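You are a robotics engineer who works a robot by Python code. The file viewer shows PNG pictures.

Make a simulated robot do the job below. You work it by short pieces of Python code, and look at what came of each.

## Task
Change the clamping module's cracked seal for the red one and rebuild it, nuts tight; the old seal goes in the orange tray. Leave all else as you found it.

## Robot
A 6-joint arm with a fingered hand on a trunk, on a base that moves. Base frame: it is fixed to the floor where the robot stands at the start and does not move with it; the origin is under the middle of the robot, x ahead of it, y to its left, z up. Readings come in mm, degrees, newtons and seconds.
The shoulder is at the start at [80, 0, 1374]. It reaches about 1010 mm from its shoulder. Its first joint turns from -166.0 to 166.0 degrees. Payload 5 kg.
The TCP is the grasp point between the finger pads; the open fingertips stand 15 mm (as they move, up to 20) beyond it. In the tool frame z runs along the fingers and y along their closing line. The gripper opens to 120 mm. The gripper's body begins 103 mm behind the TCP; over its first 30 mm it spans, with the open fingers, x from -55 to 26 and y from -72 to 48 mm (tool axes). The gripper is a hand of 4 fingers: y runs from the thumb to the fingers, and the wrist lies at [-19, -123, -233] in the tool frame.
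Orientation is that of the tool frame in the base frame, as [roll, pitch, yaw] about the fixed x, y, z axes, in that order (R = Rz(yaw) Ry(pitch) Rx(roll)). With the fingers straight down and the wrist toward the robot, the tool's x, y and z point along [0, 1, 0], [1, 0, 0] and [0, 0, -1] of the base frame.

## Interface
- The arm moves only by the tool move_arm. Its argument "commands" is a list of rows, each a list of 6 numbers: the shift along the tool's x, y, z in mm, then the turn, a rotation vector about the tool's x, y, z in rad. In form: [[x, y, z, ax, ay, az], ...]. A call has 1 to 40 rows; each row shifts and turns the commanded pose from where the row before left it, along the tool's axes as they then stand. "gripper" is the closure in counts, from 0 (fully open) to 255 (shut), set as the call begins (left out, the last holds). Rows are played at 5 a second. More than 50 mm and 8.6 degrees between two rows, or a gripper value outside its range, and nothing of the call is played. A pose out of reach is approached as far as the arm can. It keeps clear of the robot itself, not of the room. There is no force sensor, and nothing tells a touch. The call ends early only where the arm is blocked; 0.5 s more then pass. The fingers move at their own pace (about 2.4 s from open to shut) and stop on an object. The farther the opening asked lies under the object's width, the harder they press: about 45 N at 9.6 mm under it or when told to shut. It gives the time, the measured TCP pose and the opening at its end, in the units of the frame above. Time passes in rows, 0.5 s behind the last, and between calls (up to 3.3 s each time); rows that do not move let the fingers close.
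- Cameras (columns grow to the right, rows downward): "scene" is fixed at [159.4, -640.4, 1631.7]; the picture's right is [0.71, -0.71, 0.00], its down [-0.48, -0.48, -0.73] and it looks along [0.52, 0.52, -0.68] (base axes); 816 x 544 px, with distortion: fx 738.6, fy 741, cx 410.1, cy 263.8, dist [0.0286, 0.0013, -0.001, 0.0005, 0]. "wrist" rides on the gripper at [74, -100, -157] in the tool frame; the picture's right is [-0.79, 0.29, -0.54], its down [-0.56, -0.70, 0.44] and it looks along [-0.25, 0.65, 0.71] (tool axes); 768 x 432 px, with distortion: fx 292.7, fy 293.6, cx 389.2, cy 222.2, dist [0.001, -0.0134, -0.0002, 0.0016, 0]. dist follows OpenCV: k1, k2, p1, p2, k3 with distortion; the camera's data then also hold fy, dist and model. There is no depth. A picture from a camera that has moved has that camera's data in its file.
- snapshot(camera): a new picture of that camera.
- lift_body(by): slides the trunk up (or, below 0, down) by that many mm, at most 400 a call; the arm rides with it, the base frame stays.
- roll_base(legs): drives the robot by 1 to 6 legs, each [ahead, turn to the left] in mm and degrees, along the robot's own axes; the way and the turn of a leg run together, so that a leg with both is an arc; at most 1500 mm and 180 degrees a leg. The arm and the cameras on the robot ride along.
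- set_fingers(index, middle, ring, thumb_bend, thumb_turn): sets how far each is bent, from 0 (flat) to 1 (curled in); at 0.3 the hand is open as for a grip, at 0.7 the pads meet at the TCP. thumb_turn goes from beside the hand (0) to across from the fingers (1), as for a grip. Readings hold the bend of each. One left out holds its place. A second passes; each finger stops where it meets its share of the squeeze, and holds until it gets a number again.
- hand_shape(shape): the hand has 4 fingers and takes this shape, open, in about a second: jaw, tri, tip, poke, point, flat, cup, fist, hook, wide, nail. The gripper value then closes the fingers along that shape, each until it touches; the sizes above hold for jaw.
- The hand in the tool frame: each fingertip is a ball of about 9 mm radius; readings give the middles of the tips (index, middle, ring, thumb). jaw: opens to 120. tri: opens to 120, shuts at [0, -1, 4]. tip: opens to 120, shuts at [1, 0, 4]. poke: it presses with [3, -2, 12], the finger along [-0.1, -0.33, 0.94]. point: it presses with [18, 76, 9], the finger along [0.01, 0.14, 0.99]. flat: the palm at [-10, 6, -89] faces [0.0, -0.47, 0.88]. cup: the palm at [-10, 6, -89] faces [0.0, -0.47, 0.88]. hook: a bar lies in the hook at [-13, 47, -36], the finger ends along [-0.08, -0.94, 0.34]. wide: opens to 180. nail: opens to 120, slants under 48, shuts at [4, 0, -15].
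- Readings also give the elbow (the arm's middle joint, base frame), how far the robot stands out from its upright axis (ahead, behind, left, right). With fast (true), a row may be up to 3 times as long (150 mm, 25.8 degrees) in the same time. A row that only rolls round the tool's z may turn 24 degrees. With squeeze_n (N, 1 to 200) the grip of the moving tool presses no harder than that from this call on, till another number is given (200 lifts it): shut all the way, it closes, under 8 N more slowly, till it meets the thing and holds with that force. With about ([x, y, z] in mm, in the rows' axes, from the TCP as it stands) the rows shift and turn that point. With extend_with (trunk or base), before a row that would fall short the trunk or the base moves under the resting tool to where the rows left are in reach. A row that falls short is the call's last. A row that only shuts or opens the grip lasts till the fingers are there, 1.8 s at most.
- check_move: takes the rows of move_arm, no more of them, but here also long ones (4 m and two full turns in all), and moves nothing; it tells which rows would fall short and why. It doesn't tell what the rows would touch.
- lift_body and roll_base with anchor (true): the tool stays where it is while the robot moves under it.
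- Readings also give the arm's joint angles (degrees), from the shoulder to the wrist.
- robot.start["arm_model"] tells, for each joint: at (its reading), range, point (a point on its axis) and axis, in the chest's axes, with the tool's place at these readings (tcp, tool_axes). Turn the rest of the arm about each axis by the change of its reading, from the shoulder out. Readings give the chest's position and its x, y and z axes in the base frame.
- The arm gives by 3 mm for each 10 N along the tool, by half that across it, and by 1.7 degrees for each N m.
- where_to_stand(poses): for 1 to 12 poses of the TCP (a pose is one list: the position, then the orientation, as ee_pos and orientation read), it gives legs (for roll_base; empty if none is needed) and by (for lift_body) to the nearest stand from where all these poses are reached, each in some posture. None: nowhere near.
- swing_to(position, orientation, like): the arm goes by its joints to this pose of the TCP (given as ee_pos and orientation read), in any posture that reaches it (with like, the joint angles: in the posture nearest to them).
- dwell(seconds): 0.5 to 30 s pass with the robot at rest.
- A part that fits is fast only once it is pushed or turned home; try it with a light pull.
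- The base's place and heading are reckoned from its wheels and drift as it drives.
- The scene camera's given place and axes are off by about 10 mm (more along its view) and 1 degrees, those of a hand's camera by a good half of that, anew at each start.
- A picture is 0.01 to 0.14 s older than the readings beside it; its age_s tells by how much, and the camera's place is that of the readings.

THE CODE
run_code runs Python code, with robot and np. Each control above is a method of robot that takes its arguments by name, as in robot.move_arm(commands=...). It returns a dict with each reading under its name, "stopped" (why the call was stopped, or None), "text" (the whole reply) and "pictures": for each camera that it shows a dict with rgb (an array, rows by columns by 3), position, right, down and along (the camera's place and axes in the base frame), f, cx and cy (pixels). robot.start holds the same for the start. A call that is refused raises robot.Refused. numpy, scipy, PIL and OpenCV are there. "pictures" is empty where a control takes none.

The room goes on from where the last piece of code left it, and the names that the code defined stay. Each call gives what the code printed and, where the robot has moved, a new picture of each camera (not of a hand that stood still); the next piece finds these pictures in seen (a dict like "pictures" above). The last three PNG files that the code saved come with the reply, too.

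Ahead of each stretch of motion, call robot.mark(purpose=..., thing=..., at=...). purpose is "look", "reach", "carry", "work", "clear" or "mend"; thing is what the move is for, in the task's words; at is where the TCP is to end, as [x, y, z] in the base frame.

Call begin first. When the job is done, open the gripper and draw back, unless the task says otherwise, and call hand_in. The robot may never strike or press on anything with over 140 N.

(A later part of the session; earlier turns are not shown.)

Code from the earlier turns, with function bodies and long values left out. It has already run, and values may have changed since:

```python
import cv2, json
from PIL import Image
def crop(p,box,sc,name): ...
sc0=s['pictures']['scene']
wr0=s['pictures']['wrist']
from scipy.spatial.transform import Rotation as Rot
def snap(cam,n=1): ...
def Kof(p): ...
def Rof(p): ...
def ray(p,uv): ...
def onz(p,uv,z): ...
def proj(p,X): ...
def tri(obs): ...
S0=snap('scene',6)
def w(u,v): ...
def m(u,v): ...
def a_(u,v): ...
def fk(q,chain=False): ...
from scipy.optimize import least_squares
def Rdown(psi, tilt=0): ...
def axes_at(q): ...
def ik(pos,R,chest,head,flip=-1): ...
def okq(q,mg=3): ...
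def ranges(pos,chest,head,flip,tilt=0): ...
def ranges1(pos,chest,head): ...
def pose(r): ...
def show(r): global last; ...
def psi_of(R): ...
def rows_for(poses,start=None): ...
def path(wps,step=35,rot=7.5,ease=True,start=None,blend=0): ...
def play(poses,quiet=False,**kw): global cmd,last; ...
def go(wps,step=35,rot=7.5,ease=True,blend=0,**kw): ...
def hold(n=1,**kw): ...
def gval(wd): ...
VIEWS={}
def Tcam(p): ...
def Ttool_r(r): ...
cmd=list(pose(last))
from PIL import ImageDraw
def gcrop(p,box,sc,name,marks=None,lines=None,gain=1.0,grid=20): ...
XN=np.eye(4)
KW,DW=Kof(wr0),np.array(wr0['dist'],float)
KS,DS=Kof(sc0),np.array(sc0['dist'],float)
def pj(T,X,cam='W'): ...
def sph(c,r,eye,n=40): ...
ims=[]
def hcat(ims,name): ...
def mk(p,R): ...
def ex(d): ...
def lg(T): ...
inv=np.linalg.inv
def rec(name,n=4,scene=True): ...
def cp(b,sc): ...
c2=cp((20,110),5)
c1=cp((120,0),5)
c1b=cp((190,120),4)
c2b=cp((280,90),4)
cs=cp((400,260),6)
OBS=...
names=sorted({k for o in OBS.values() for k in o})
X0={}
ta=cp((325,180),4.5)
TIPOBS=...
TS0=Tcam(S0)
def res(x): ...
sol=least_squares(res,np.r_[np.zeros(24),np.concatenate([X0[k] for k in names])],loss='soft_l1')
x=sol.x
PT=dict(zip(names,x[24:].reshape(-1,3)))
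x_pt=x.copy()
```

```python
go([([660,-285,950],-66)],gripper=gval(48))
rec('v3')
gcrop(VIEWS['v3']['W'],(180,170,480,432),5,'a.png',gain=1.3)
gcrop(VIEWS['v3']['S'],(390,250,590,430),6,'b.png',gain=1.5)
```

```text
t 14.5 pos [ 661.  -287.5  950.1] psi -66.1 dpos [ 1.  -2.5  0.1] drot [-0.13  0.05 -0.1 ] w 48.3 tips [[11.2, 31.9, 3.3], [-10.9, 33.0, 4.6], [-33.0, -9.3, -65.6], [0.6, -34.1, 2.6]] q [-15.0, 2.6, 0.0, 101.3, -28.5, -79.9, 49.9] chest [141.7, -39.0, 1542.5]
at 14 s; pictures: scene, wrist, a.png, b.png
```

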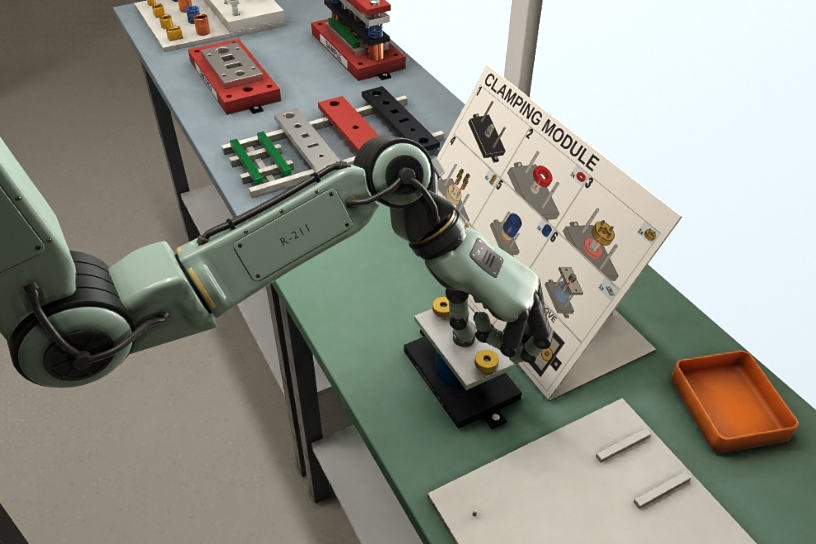

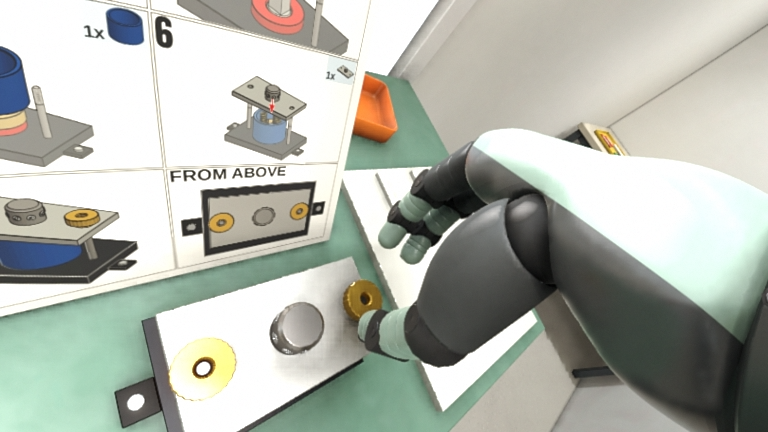

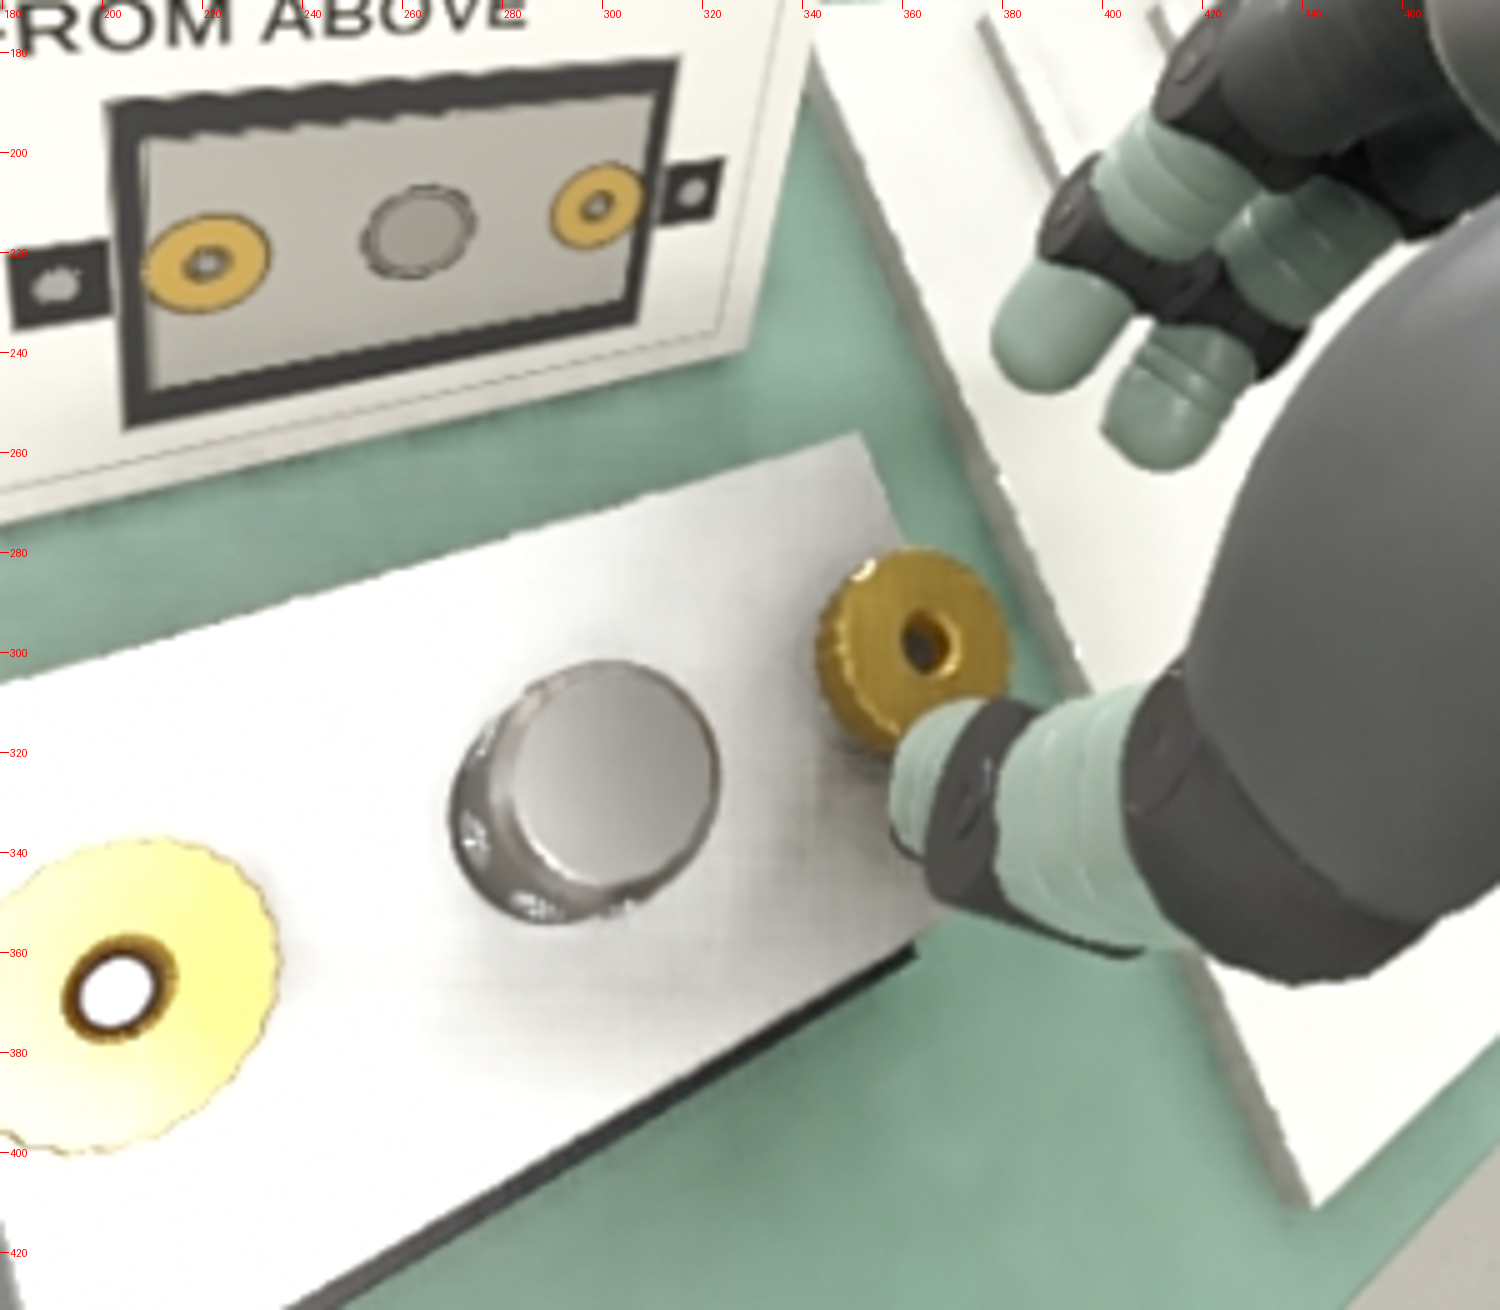

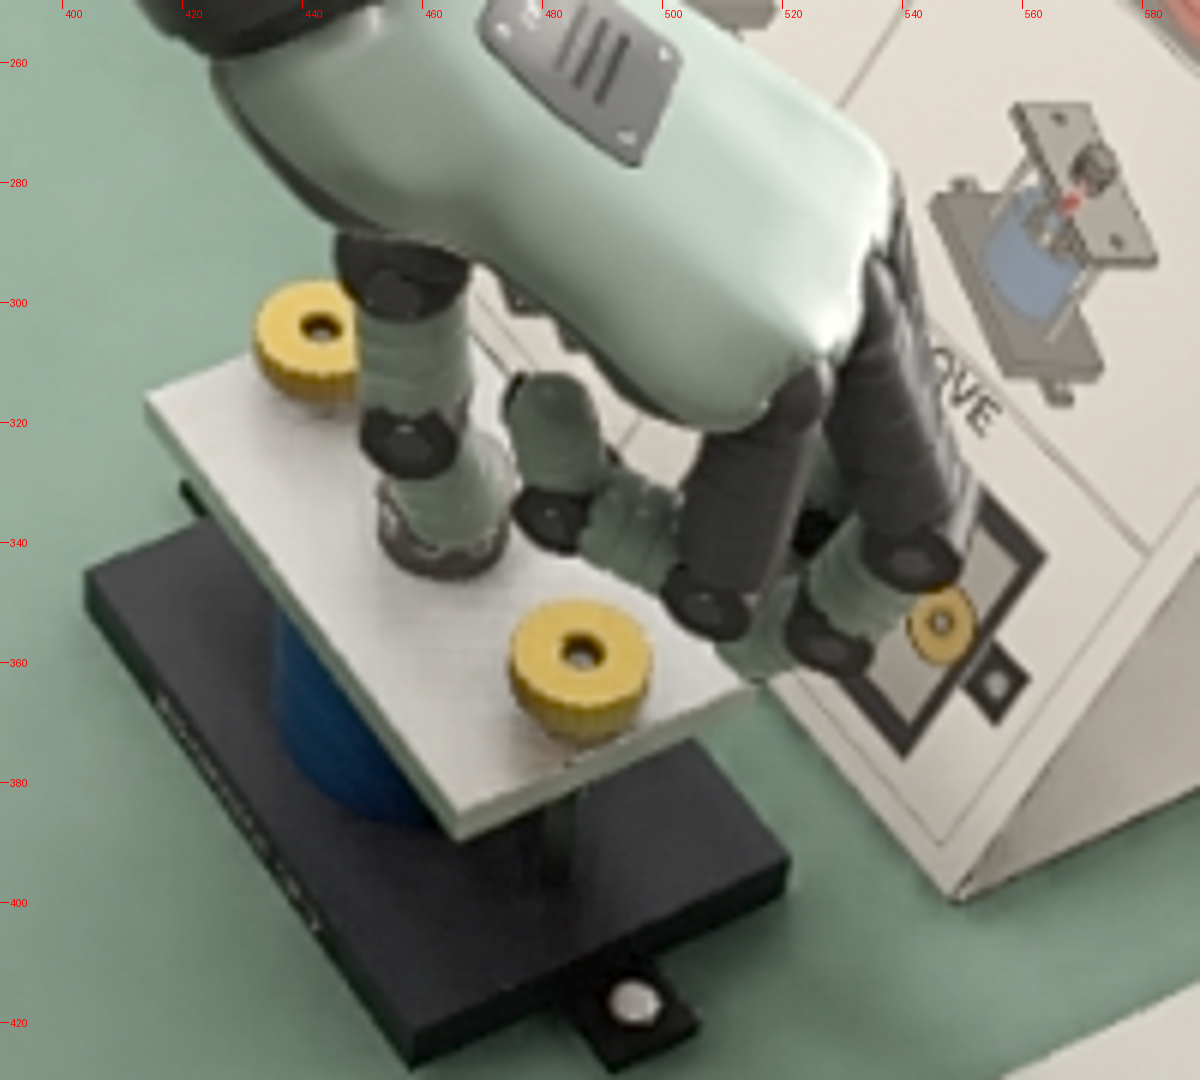

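```python
from scipy.ndimage import map_coordinates, gaussian_filter
th0=np.degrees(np.arctan2(*(PT['nL']-PT['nR'])[1::-1]))-90
cc0=(PT['nL']+PT['nR'])/2
P={};SG={};P0_={}
def addp(k,v,s): P[k]=np.atleast_1d(np.array(v,float)).copy();P0_[k]=P[k].copy();SG[k]=np.ones_like(P[k])*s
B0=mk([cc0[0],cc0[1],823.5],Rot.from_euler('z',th0,degrees=True).as_matrix())
addp('B',np.zeros(6),[20,20,20,.25,.25,5]);addp('X',np.zeros(6),[3,3,3,.4,.4,.4]);addp('S',np.zeros(6),[8,8,12,.8,.8,.8]);P['X'][:]=x_pt[:6];P['S'][:]=x_pt[6:12]
addp('base',[48.5,74.5,13],5);addp('plate',[0,0,0,37.5,67.5,73.8,6],[3,3,3,5,5,8,2]);addp('nL',[0,53.8,89.7],4);addp('nR',[0,-53.8,89.5],4);addp('nut',[15.5,4.3],2)
toB=lambda X:(inv(B0)@np.r_[X,1])[:3]
mNL,mFL=toB(PT['mNL']),toB(PT['mFL']);print(th0,mNL,mFL)
addp('mat',[mNL[0],mNL[1],np.degrees(np.arctan2(*(mFL-mNL)[1::-1])),np.linalg.norm(mFL-mNL),247,7.5],[5,5,3,5,10,3])
ccB=toB(PT['cc']);addp('card',[ccB[0],0,31],[5,3,3])   # bottom edge u at v=0, yaw, lean
addp('knob',[0,0,95.5,13],3)
def Bf(P): return B0@ex(P['B'])
def camB(v,P):
    if v=='S': return inv(Bf(P))@TS0@ex(P['S'])
    return inv(Bf(P))@VIEWS[v]['T']@ex(P['d'+v])@XN@ex(P['X'])
def seg(a,b,n=24,m=.06):
    t=np.linspace(m,1-m,n)[:,None];return np.array(a,float)*(1-t)+np.array(b,float)*t
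def circ(c,r,n=48,a0=0,a1=360):
    t=np.radians(np.linspace(a0,a1,n,endpoint=(a1-a0)<360));return np.c_[c[0]+r*np.cos(t),c[1]+r*np.sin(t),np.full(n,c[2])]
def rz(a): a=np.radians(a);return np.array([[np.cos(a),-np.sin(a),0],[np.sin(a),np.cos(a),0],[0,0,1]])
def rect(c,yaw,hu,hv,z): return np.array([[-hu,hv,0],[-hu,-hv,0],[hu,-hv,0],[hu,hv,0]])@rz(yaw).T+[c[0],c[1],z]
def matc(P):
    u,v,y,du,dv,h=P['mat'];return np.array([[0,0,0],[0,-dv,0],[du,-dv,0],[du,0,0]])@rz(y).T+[u,v,h]
def curves(P):
    o={}
    q=rect((0,0),0,*P['base'])
    for i,s in enumerate('NRFL'): o['b'+s]=seg(q[i],q[(i+1)%4])
    p=P['plate'];q=rect(p[:2],p[2],p[3],p[4],p[5])
    for i,s in enumerate('NRFL'): o['p'+s]=seg(q[i],q[(i+1)%4])
    q=matc(P)
    for i,s in enumerate('NRFL'): o['m'+s]=seg(q[i],q[(i+1)%4],30)
    for k in ('nL','nR'): o[k]=circ(P[k],P['nut'][0]);o[k+'h']=circ(P[k],P['nut'][1],20)
    return o
def cardT(P):
    u,y,l=P['card'];l=np.radians(l)
    return mk([u,0,0],rz(y)@np.array([[0,-1,0],[np.sin(l),0,np.cos(l)],[-np.cos(l),0,np.sin(l)]]).T)  # x right, y up the card, z toward the viewer
def rays(T,uv,cam='W'):
    K,D=(KW,DW) if cam=='W' else (KS,DS)
    x=cv2.undistortPoints(np.array(uv,float).reshape(-1,1,2),K,D)[:,0];return np.c_[x,np.ones(len(x))]@T[:3,:3].T
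def backz(T,uv,z,cam='W'):
    d=rays(T,uv,cam);return T[:3,3]+d*((z-T[2,3])/d[:,2])[:,None]
def img(v): return S0['rgb'] if v=='S' else VIEWS[v]['W']['rgb']
def camk(v): return 'S' if v=='S' else 'W'
HANDPOLY=np.array([[372,232],[382,205],[405,165],[470,125],[520,118],[770,160],[770,440],[640,440],[545,300],[470,375],[400,392],[340,372],[348,320],[372,300],[405,296],[418,272],[395,270]],np.float32)
def inhand(uv,poly=None): return np.array([cv2.pointPolygonTest(HANDPOLY if poly is None else poly,(float(a),float(b)),False)>=0 for a,b in uv])
def occl(eye,X,solids,eps=1.0):
    out=np.zeros(len(X),bool);d=eye-X;L=np.linalg.norm(d,axis=1)[:,None];d=d/L
    t=np.arange(eps+.5,160,1.0);Q=X[:,None]+d[:,None]*t[None,:,None]
    for s in solids:
        if s[0]=='c': _,c,r,z0,z1=s;i=(np.hypot(Q[...,0]-c[0],Q[...,1]-c[1])<r)&(Q[...,2]>z0)&(Q[...,2]<z1)
        else: _,c,hu,hv,z0,z1=s;i=(abs(Q[...,0]-c[0])<hu)&(abs(Q[...,1]-c[1])<hv)&(Q[...,2]>z0)&(Q[...,2]<z1)
        out|=i.any(1)
    return out
def solids0(P):
    p=P['plate'];return [('b',p[:2],p[3]+1.5,p[4]+1.5,p[5]-8,p[5]-.1),('c',P['nL'],17,74,P['nL'][2]-.1),('c',P['nR'],17,74,P['nR'][2]-.1),('c',(0,0),17,74,96),('c',(0,0),36,14,68)]
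_G={}
def gimg(a):
    k=id(a)
    if k not in _G: _G[k]=(a,[gaussian_filter(a[...,c].astype(float),.5) for c in range(3)])
    return _G[k][1]
def findedge(a,uv,nrm,rng=2.5,thr=6,wt=(1,1,1),sign=0):
    s=np.arange(-rng-.5,rng+.51,.25);tg=np.c_[-nrm[:,1],nrm[:,0]];G=gimg(a);pr=0
    for o in (-1,0,1):
        Q=uv[:,None]+nrm[:,None]*s[None,:,None]+tg[:,None]*o*.8
        pr=pr+np.stack([map_coordinates(g,[Q[...,1],Q[...,0]],order=3,mode='nearest',prefilter=False) for g in G],-1)/3
    dp=(pr[:,4:]-pr[:,:-4])
    g=np.linalg.norm(dp*np.array(wt),axis=-1)/np.linalg.norm(wt) if not sign else sign*(dp@np.array(wt))/np.abs(wt).sum()
    s=s[2:-2];i=np.argmax(g*(1-.25*(s/rng)**2),1);n=np.arange(len(i))
    for _ in range(3):
        i=np.where(g[n,np.minimum(i+1,len(s)-1)]>g[n,i],np.minimum(i+1,len(s)-1),np.where(g[n,np.maximum(i-1,0)]>g[n,i],np.maximum(i-1,0),i))
    ok=(i>0)&(i<len(s)-1)&(g[n,i]>thr);i=np.clip(i,1,len(s)-2)
    a_,b_,c_=g[n,i-1],g[n,i],g[n,i+1];off=s[i]+.25*.5*(a_-c_)/np.where(abs(a_-2*b_+c_)>1e-9,a_-2*b_+c_,-1)
    return uv+nrm*off[:,None],ok
def meas_curve(a,T,X,cam='W',solids=(),rng=2.5,hand=True,**kw):
    uv=pj(T,X,cam);tg=np.gradient(uv,axis=0);tg/=np.linalg.norm(tg,axis=1)[:,None]+1e-12;nrm=np.c_[tg[:,1],-tg[:,0]]
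    Xc=(X-T[:3,3])@T[:3,:3]
    ok=(uv[:,0]>5)&(uv[:,1]>5)&(uv[:,0]<a.shape[1]-6)&(uv[:,1]<a.shape[0]-6)&(Xc[:,2]>30)&(np.hypot(Xc[:,0],Xc[:,1])<1.6*Xc[:,2])
    if cam=='W' and hand is not False: ok&=~inhand(uv,None if hand is True else hand)
    if len(solids): ok&=~occl(T[:3,3],X,solids)
    q,o2=findedge(a,np.nan_to_num(uv),nrm,rng,**kw);ok&=o2
    return np.where(ok)[0],q[ok],nrm[ok]
for v in ('v1','v2','v3'): addp('d'+v,np.zeros(6),[.6,.6,.6,.1,.1,.1])
P['dv1'][:]=x_pt[12:18];P['dv2'][:]=x_pt[18:24]
def overlay(v,box,sc,name,cs=None,T=None,a=None,marks=None,gain=1.3,cam=None):
    T=camB(v,P) if T is None else T;cs=curves(P) if cs is None else cs
    return gcrop(img(v) if a is None else a,box,sc,name,lines=[pj(T,c,cam or camk(v)) for c in (cs.values() if isinstance(cs,dict) else cs) if (((c-T[:3,3])@T[:3,2])>20).all()],marks=marks,gain=gain)
overlay('v3',(0,100,560,432),2.8,'a.png');overlay('v2',(0,100,560,432),2.8,'b.png')
```

```text
-16.43197796641435 [-133.59 -139.83    6.7 ] [ 165.46 -142.28    8.26]
at 14 s; pictures: a.png, b.png
```

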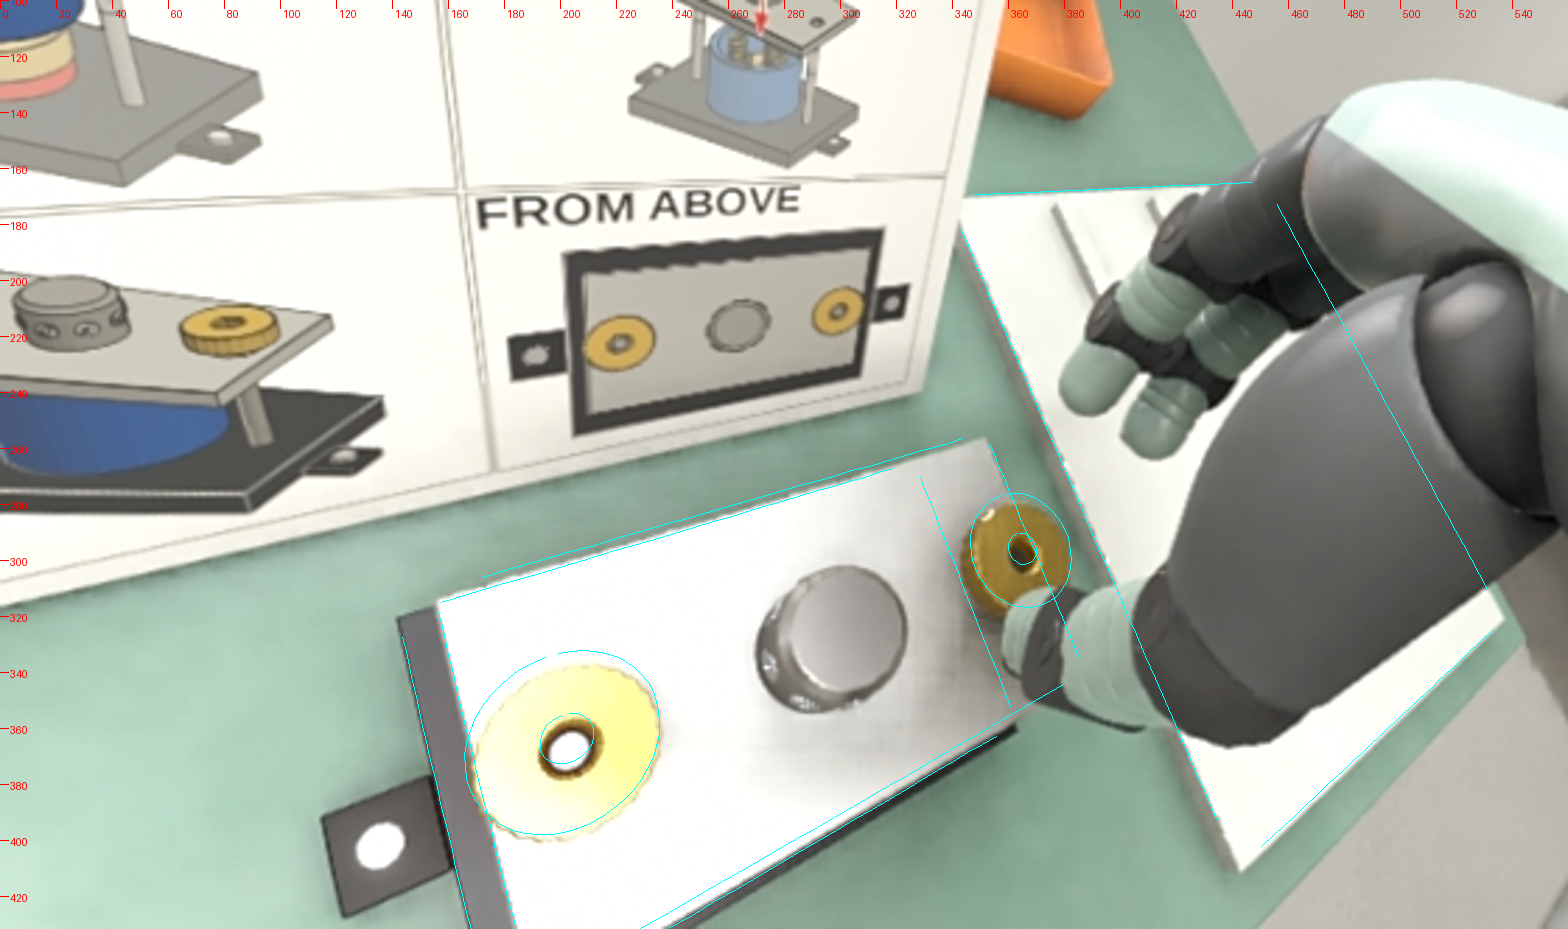

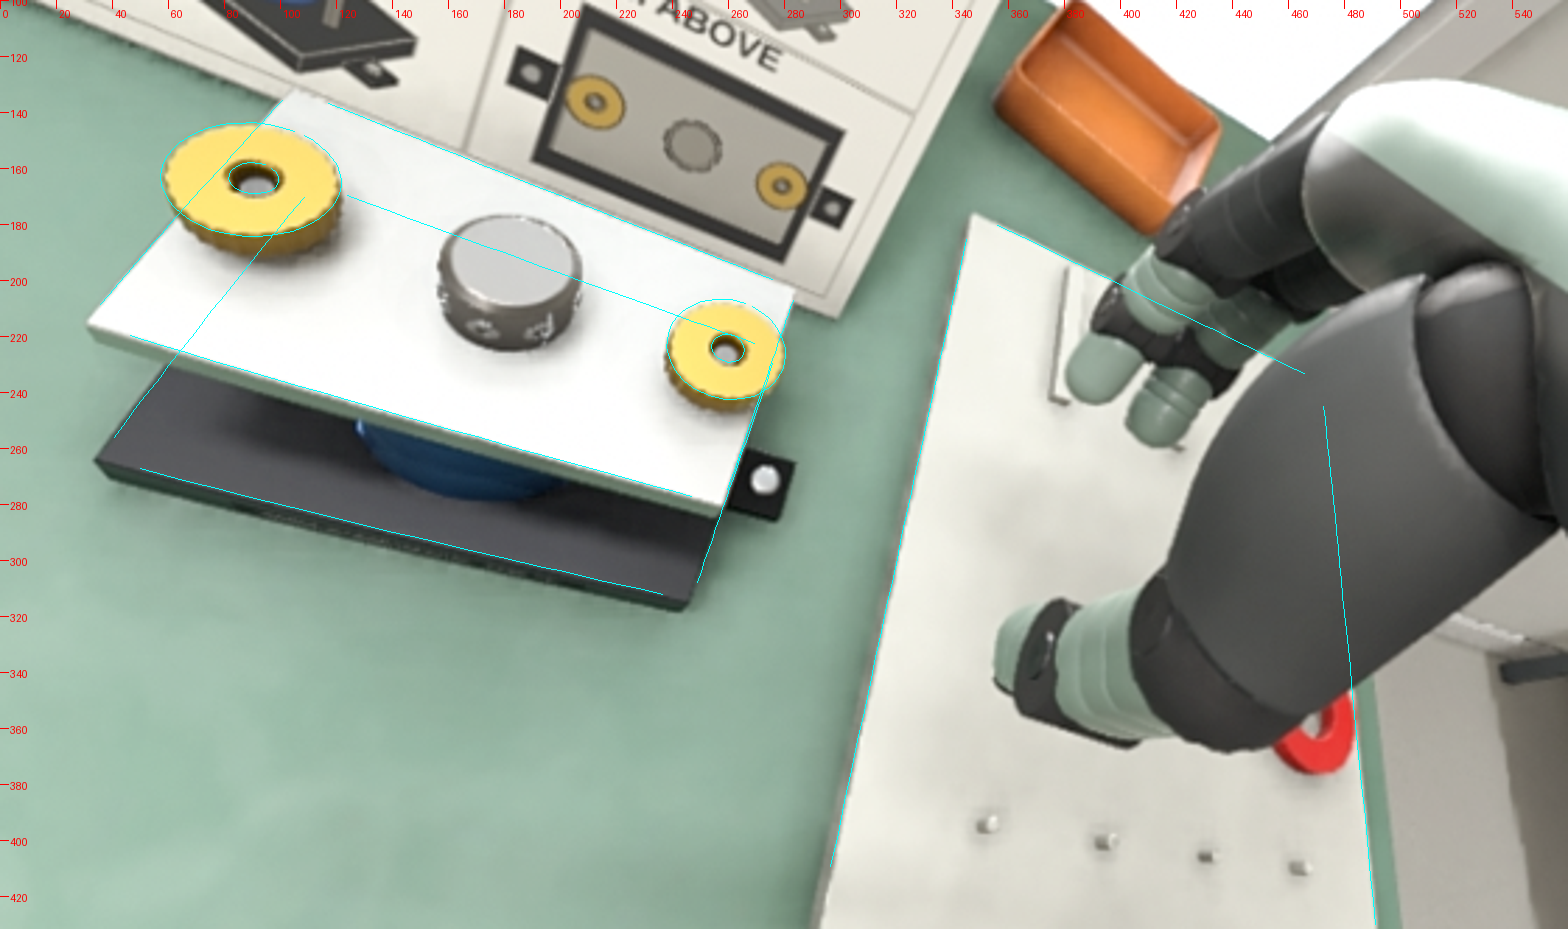

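```python
RES=.5;CS=np.arange(-300,125,RES);CT=np.arange(0,300,RES)
def cardrect(a,T,cam,P,solids=None,hand=None):
    C=cardT(P);ss,tt=np.meshgrid(CS,CT);X=np.c_[ss.ravel(),tt.ravel(),np.zeros(ss.size)]@C[:3,:3].T+C[:3,3]
    Xc=(X-T[:3,3])@T[:3,:3];uv=pj(T,X,cam)
    ok=(Xc[:,2]>20)&(np.hypot(Xc[:,0],Xc[:,1])<1.6*Xc[:,2])&(uv[:,0]>1)&(uv[:,1]>1)&(uv[:,0]<a.shape[1]-2)&(uv[:,1]<a.shape[0]-2)
    uv[~ok]=-10
    mx,my=uv[:,0].reshape(ss.shape).astype(np.float32),uv[:,1].reshape(ss.shape).astype(np.float32)
    g=cv2.remap(a.mean(2).astype(np.float32),mx,my,cv2.INTER_CUBIC)
    M=np.ones(a.shape[:2],np.uint8)
    if cam=='W': cv2.fillPoly(M,[np.int32(HANDPOLY if hand is None else hand)],0)
    for lo,hi in ([((-40,-70,66),(40,70,97))] if solids is None else solids):
        cr=np.array([[x,y,z] for x in (lo[0],hi[0]) for y in (lo[1],hi[1]) for z in (lo[2],hi[2])],float)
        pts_=np.concatenate([seg(p,q,6,0) for p in cr for q in cr]);pc=(pts_-T[:3,3])@T[:3,:3];pts_=pts_[(pc[:,2]>10)&(np.hypot(pc[:,0],pc[:,1])<1.8*pc[:,2])]
        if len(pts_)>3: cv2.fillPoly(M,[cv2.convexHull(np.int32(pj(T,pts_,cam)))],0)
    return g,(cv2.remap(M,mx,my,cv2.INTER_NEAREST)>0)&ok.reshape(ss.shape)&(ss<120)
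def cardmatch(A,B,hw=20,sr=10,nmax=60,blur=(1.2,1.2),minc=.85):
    (ga,ma),(gb,mb)=A,B;ga=gaussian_filter(ga,blur[0]);gb=gaussian_filter(gb,blur[1])
    k=2*(hw+sr//2)+1;M=cv2.erode((ma&mb).astype(np.uint8),np.ones((k,k),np.uint8),borderValue=0);M[:hw+sr+1]=0;M[-hw-sr-1:]=0;M[:,:hw+sr+1]=0;M[:,-hw-sr-1:]=0
    c=cv2.goodFeaturesToTrack(ga,nmax,.02,18,mask=M,blockSize=15);out=[]
    for x,y in ([] if c is None else c[:,0].astype(int)):
        R=cv2.matchTemplate(gb[y-hw-sr:y+hw+sr+1,x-hw-sr:x+hw+sr+1],ga[y-hw:y+hw+1,x-hw:x+hw+1],cv2.TM_CCOEFF_NORMED)
        j,i=np.unravel_index(R.argmax(),R.shape)
        if R[j,i]<minc or not(0<i<2*sr and 0<j<2*sr): continue
        g=np.array([R[j,i+1]-R[j,i-1],R[j+1,i]-R[j-1,i]])/2;hxy=(R[j+1,i+1]-R[j+1,i-1]-R[j-1,i+1]+R[j-1,i-1])/4
        Hh=np.array([[R[j,i+1]-2*R[j,i]+R[j,i-1],hxy],[hxy,R[j+1,i]-2*R[j,i]+R[j-1,i]]]);d=-np.linalg.solve(Hh,g)
        if abs(d).max()>1.2: continue
        out.append([CS[x],CT[y],CS[x]+(i-sr+d[0])*RES,CT[y]+(j-sr+d[1])*RES])
    return np.array(out).reshape(-1,4)
def c2B(st,P): C=cardT(P);return np.c_[st,np.zeros(len(st))]@C[:3,:3].T+C[:3,3]
def backcard(T,uv,cam,P):
    T=inv(cardT(P))@T;return backz(T,uv,0,cam)[:,:2]
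def solve(P,free,fun,prior=True,loss='soft_l1'):
    sz=[len(P[k]) for k in free];ix=np.r_[0,np.cumsum(sz)]
    def un(x):
        Q=dict(P)
        for i,k in enumerate(free): Q[k]=x[ix[i]:ix[i+1]]
        return Q
    def f(x):
        Q=un(x);r=np.concatenate(fun(Q))
        if loss: r=np.sign(r)*np.sqrt(4*np.log1p(r*r/4))
        return np.r_[r,np.concatenate([(Q[k]-P0_[k])/SG[k] for k in free])]
    s=least_squares(f,np.concatenate([P[k] for k in free]),x_scale='jac',diff_step=None,max_nfev=40)
    P.update({k:v.copy() for k,v in un(s.x).items() if k in free})
    sd=np.sqrt(np.diag(np.linalg.pinv(s.jac.T@s.jac)))
    return {k:sd[ix[i]:ix[i+1]] for i,k in enumerate(free)},s
VS=['S','v1','v2','v3']
SKIP={'v3':['bF','bN','bR','nL','pN'],'v2':['bR','pF','bN'],'v1':['bN'],'S':['bN','bL']}
def gather(VS,rng):
    ED=[];cs=curves(P);so=solids0(P)
    for v in VS:
        T=camB(v,P)
        for k,X in cs.items():
            if k in SKIP.get(v,[]): continue
            i,q,n=meas_curve(img(v),T,X,camk(v),so,rng)
            if len(i)>2: ED.append((v,k,i,q,n))
    return ED
def gathercard(prs):
    R={v:cardrect(img(v),camB(v,P),camk(v),P) for v in {a for p in prs for a in p}};out=[]
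    for a,b in prs:
        mt=cardmatch(R[a],R[b],blur=(1,2.2) if a=='S' else (1.3,1.3))
        if len(mt): out.append((a,b,pj(camB(a,P),c2B(mt[:,:2],P),camk(a)),pj(camB(b,P),c2B(mt[:,2:],P),camk(b))))
    return out
def fun(Q):
    cs=curves(Q);Ts={v:camB(v,Q) for v in VS};r=[]
    for v,k,i,q,n in ED: r.append(((pj(Ts[v],cs[k][i],camk(v))-q)*n).sum(1)/.45)
    for a,b,ua,ub in CM: r.append((backcard(Ts[a],ua,camk(a),Q)-backcard(Ts[b],ub,camk(b),Q)).ravel()/.35)
    r.append((pj(XN@ex(Q['X']),[t for t,_ in TIPOBS])-np.array([q for _,q in TIPOBS])).ravel()/2)
    return r
FREE=['B','X','S','base','plate','nL','nR','nut','mat','card','dv1','dv2','dv3']
for it,rng in enumerate((4,2.5,1.5,1.5)):
    ED=gather(VS,rng);CM=gathercard([('S','v1'),('S','v2'),('S','v3'),('v2','v1'),('v2','v3')])
    sd,s=solve(P,FREE,fun);print(it,np.sqrt(np.mean(s.fun**2)),[len(c[2]) for c in CM])
for k in FREE: print(k,P[k],'+-',sd[k])
print((XN@ex(P['X']))[:3,3])
for (v,k,i,q,n),r in zip(ED,fun(P)): print(v,k,len(i),'%.2f/%.2f'%(np.median(r)*.45,r.std()*.45),end=' | ')
print([np.round(np.std(r)*.35,2) for r in fun(P)[len(ED):]])
for k in ('nL','nR'): print(k,(Bf(P)@np.r_[P[k],1])[:3])
```

```text
0 0.6814230265990999 [43, 58, 13, 38, 49]
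1 0.5878424697587595 [40, 59, 59, 38, 55]
2 0.5245005283568771 [40, 59, 59, 39, 56]
3 0.5246081648547329 [40, 59, 59, 38, 55]
B [-1.75  0.97  0.8   0.2  -0.02  0.26] +- [2.   1.36 2.19 0.12 0.12 0.28]
X [-0.25  3.04 -0.89  0.41  0.16 -0.44] +- [0.93 1.05 2.17 0.17 0.14 0.19]
S [-1.23  1.62 -0.57  0.18  0.27 -0.39] +- [2.98 2.18 4.69 0.11 0.19 0.19]
base [49.67 74.41 12.43] +- [1.72 0.41 1.83]
plate [ 0.15 -0.27 -0.02 37.57 67.37 72.94  6.  ] +- [1.68 0.14 0.14 0.2  0.36 1.82 2.  ]
nL [ 0.8  53.48 88.47] +- [1.68 0.32 1.83]
nR [  0.37 -53.75  88.5 ] +- [1.68 0.32 1.83]
nut [14.75  4.58] +- [0.08 0.05]
mat [-133.73 -140.69   -0.43  298.59  248.98    8.36] +- [1.84 0.83 0.13 1.58 1.36 1.82]
card [77.83 -0.06 29.85] +- [1.98 0.15 0.08]
dv1 [ 0.42 -0.33 -0.2  -0.05  0.11 -0.04] +- [0.52 0.53 0.41 0.08 0.08 0.06]
dv2 [-0.05  0.13  0.16  0.03 -0.18 -0.04] +- [0.36 0.37 0.36 0.06 0.06 0.06]
dv3 [ 0.11  0.39  0.04 -0.01  0.05  0.04] +- [0.54 0.49 0.4  0.08 0.08 0.06]
[  72.72 -102.78 -156.15]
S bR 13 -0.04/0.09 | S bF 6 0.05/0.06 | S pN 24 0.01/0.07 | S pR 17 -0.11/0.15 | S pF 24 -0.28/0.04 | S pL 11 0.03/0.05 | S mN 7 -0.27/0.06 | S mF 28 -0.04/0.06 | S mL 30 0.01/0.07 | S nL 48 -0.03/0.27 | S nLh 20 -0.10/0.22 | S nR 48 -0.05/0.31 | S nRh 20 -0.09/0.23 | v1 bR 5 -0.01/0.28 | v1 bF 5 -0.02/0.07 | v1 bL 9 -0.18/0.25 | v1 pN 24 0.19/0.12 | v1 pR 19 0.04/0.43 | v1 pF 18 0.19/0.17 | v1 pL 9 0.14/0.06 | v1 mN 24 0.01/0.18 | v1 mR 5 0.02/0.04 | v1 mF 5 0.10/0.04 | v1 mL 30 -0.00/0.11 | v1 nL 48 0.05/0.29 | v1 nLh 20 -0.27/0.25 | v1 nR 48 -0.18/0.29 | v1 nRh 20 -0.46/0.39 | v2 bL 6 0.20/0.05 | v2 pN 24 -0.10/0.09 | v2 pR 14 0.07/0.13 | v2 pL 12 -0.10/0.18 | v2 mR 8 -0.05/0.06 | v2 mF 8 0.02/0.12 | v2 mL 30 0.02/0.15 | v2 nL 48 -0.01/0.39 | v2 nLh 17 0.81/0.72 | v2 nR 48 0.02/0.34 | v2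 nRh 20 0.44/0.41 | v3 bL 18 0.11/0.52 | v3 pR 5 -0.02/0.16 | v3 pF 24 0.03/0.22 | v3 pL 13 0.04/0.13 | v3 mN 30 -0.00/0.08 | v3 mF 14 0.01/0.09 | v3 mL 20 0.06/0.17 | v3 nLh 13 -0.10/0.72 | v3 nR 28 0.10/0.37 | v3 nRh 20 -0.43/0.30 | [np.float64(0.1), np.float64(0.1), np.float64(0.08), np.float64(0.05), np.float64(0.04), np.float64(0.1)]
nL [ 689.23 -181.03  912.96]
nR [ 658.95 -283.9   912.61]
at 14 s; pictures: none, as the robot has not moved
```

```python
def toolB(v,P): return inv(Bf(P))@VIEWS[v]['T']@ex(P['d'+v])
def tipsB(v): T=toolB(v,P);return np.array(VIEWS[v]['r']['fingertips'])@T[:3,:3].T+T[:3,3]
ims=[]
TS=camB('S',P)
for v in ('v1','v2','v3'):
    tp=tipsB(v);c=pj(TS,tp[[0,1,3]].mean(0),'S')[0].astype(int)
    ims.append(gcrop(VIEWS[v]['S'],(c[0]-60,c[1]-45,c[0]+50,c[1]+30),10,'%s.png'%v,lines=[pj(TS,sph(t,9,TS[:3,3]),'S') for t in tp],gain=1.6))
```

```text
at 14 s; pictures: v1.png, v2.png, v3.png
```

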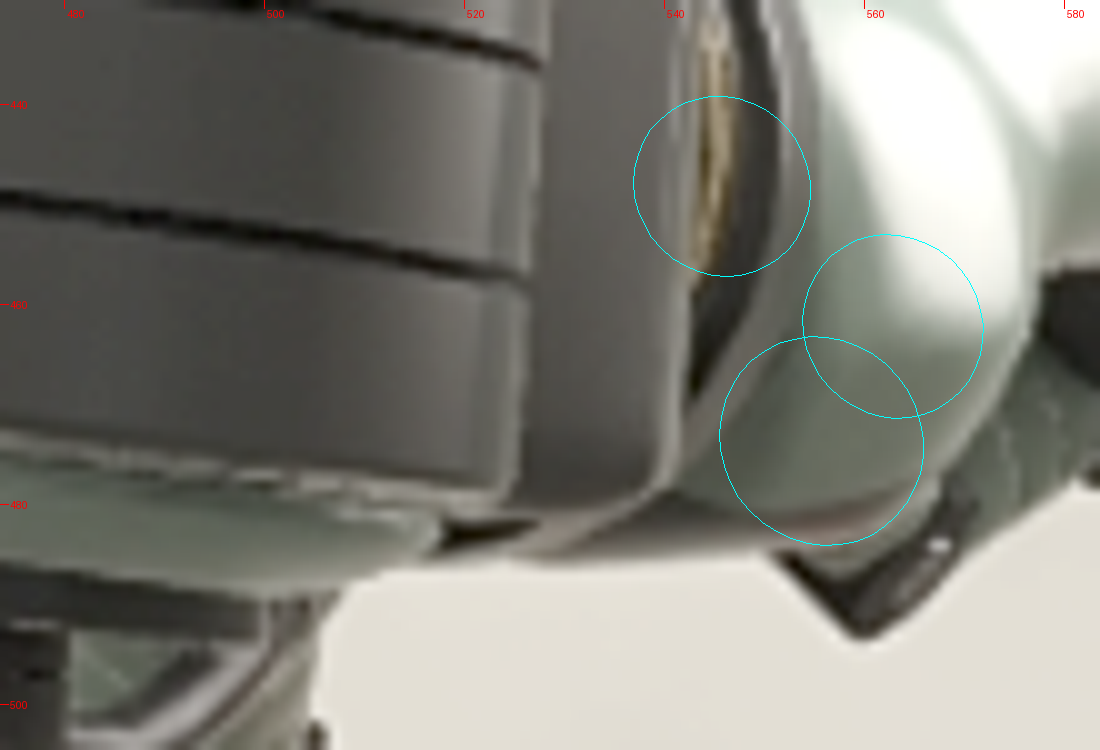

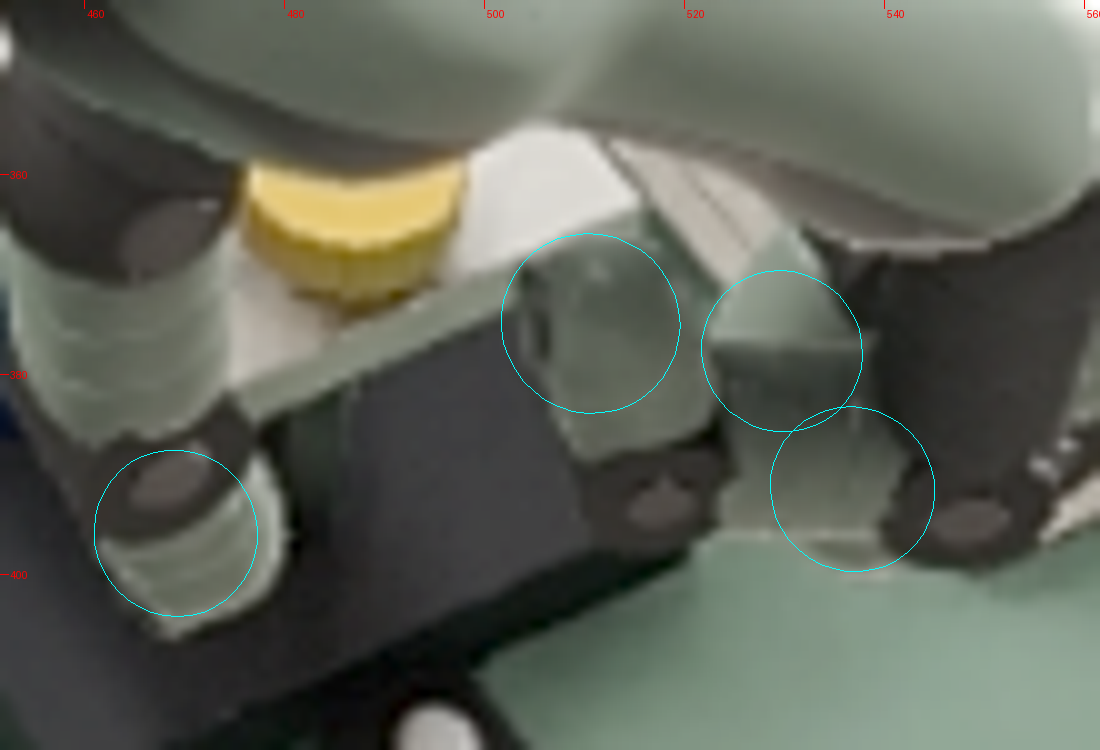

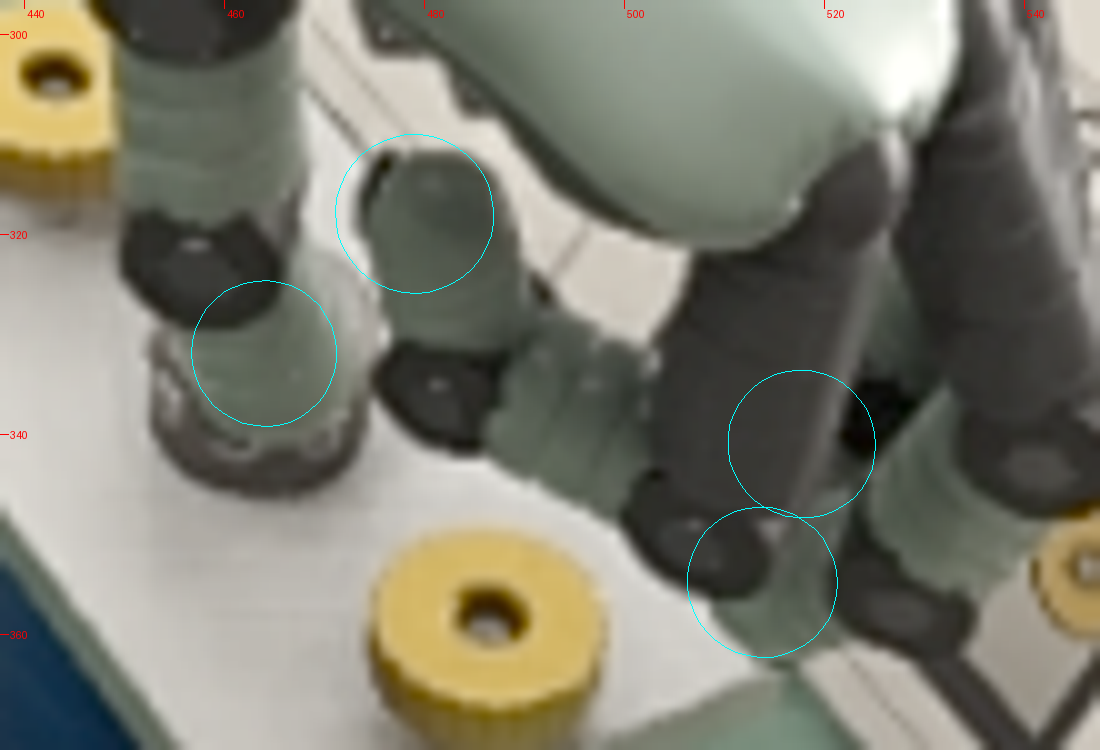

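```python
def B2W(x): return (Bf(P)@np.r_[x,1])[:3]
GC=np.array([0,1.2,0])
def at_axis(c,z,psi,gc=None):
    R=Rdown(psi);p=np.array([c[0],c[1],z])-R@(GC if gc is None else gc);p[2]=z;return p,R
nR=B2W(P['nR']);nL=B2W(P['nL'])
go([at_axis(nR,925,-72),(*at_axis(nR,913,-72),8)],step=15,gripper=gval(44))
rec('g0',n=2)
robot.mark(purpose='work',thing='right nut',at=[float(x) for x in cmd[0]])
hold(1,gripper=gval(15),squeeze_n=45)
rec('g1')
hcat([gcrop(VIEWS[k]['W'],(320,210,460,350),6,'t.png',gain=1.3) for k in ('g0','g1')],'a.png')
hcat([gcrop(VIEWS[k]['S'],(430,310,550,410),7,'t.png',gain=1.5) for k in ('g0','g1')],'b.png')
```

```text
t 15.9 pos [ 659.1 -283.4  912.4] psi -71.9 dpos [ 0.52 -0.64 -0.6 ] drot [-0.1  -0.03  0.1 ] w 42.8 tips [[10.4, 30.8, 5.2], [-11.7, 31.1, 5.4], [-32.4, -8.1, -65.9], [-0.5, -30.7, 3.0]] q [-16.8, 3.1, 0.0, 94.5, -31.6, -78.2, 59.6] chest [141.9, -38.9, 1542.5]
t 17.4 pos [ 662.4 -282.8  912.1] psi -71.8 dpos [ 3.82 -0.04 -0.9 ] drot [-0.03  0.1   0.2 ] w 17.9 tips [[13.0, 12.9, 3.4], [-13.2, 19.9, 3.3], [-33.0, -8.1, -73.2], [5.0, -17.2, 1.7]] q [-16.9, 3.2, 0.0, 94.3, -31.7, -78.0, 59.7] chest [143.5, -38.4, 1543.0]
at 17 s; pictures: scene, wrist, a.png, t.png, b.png
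```

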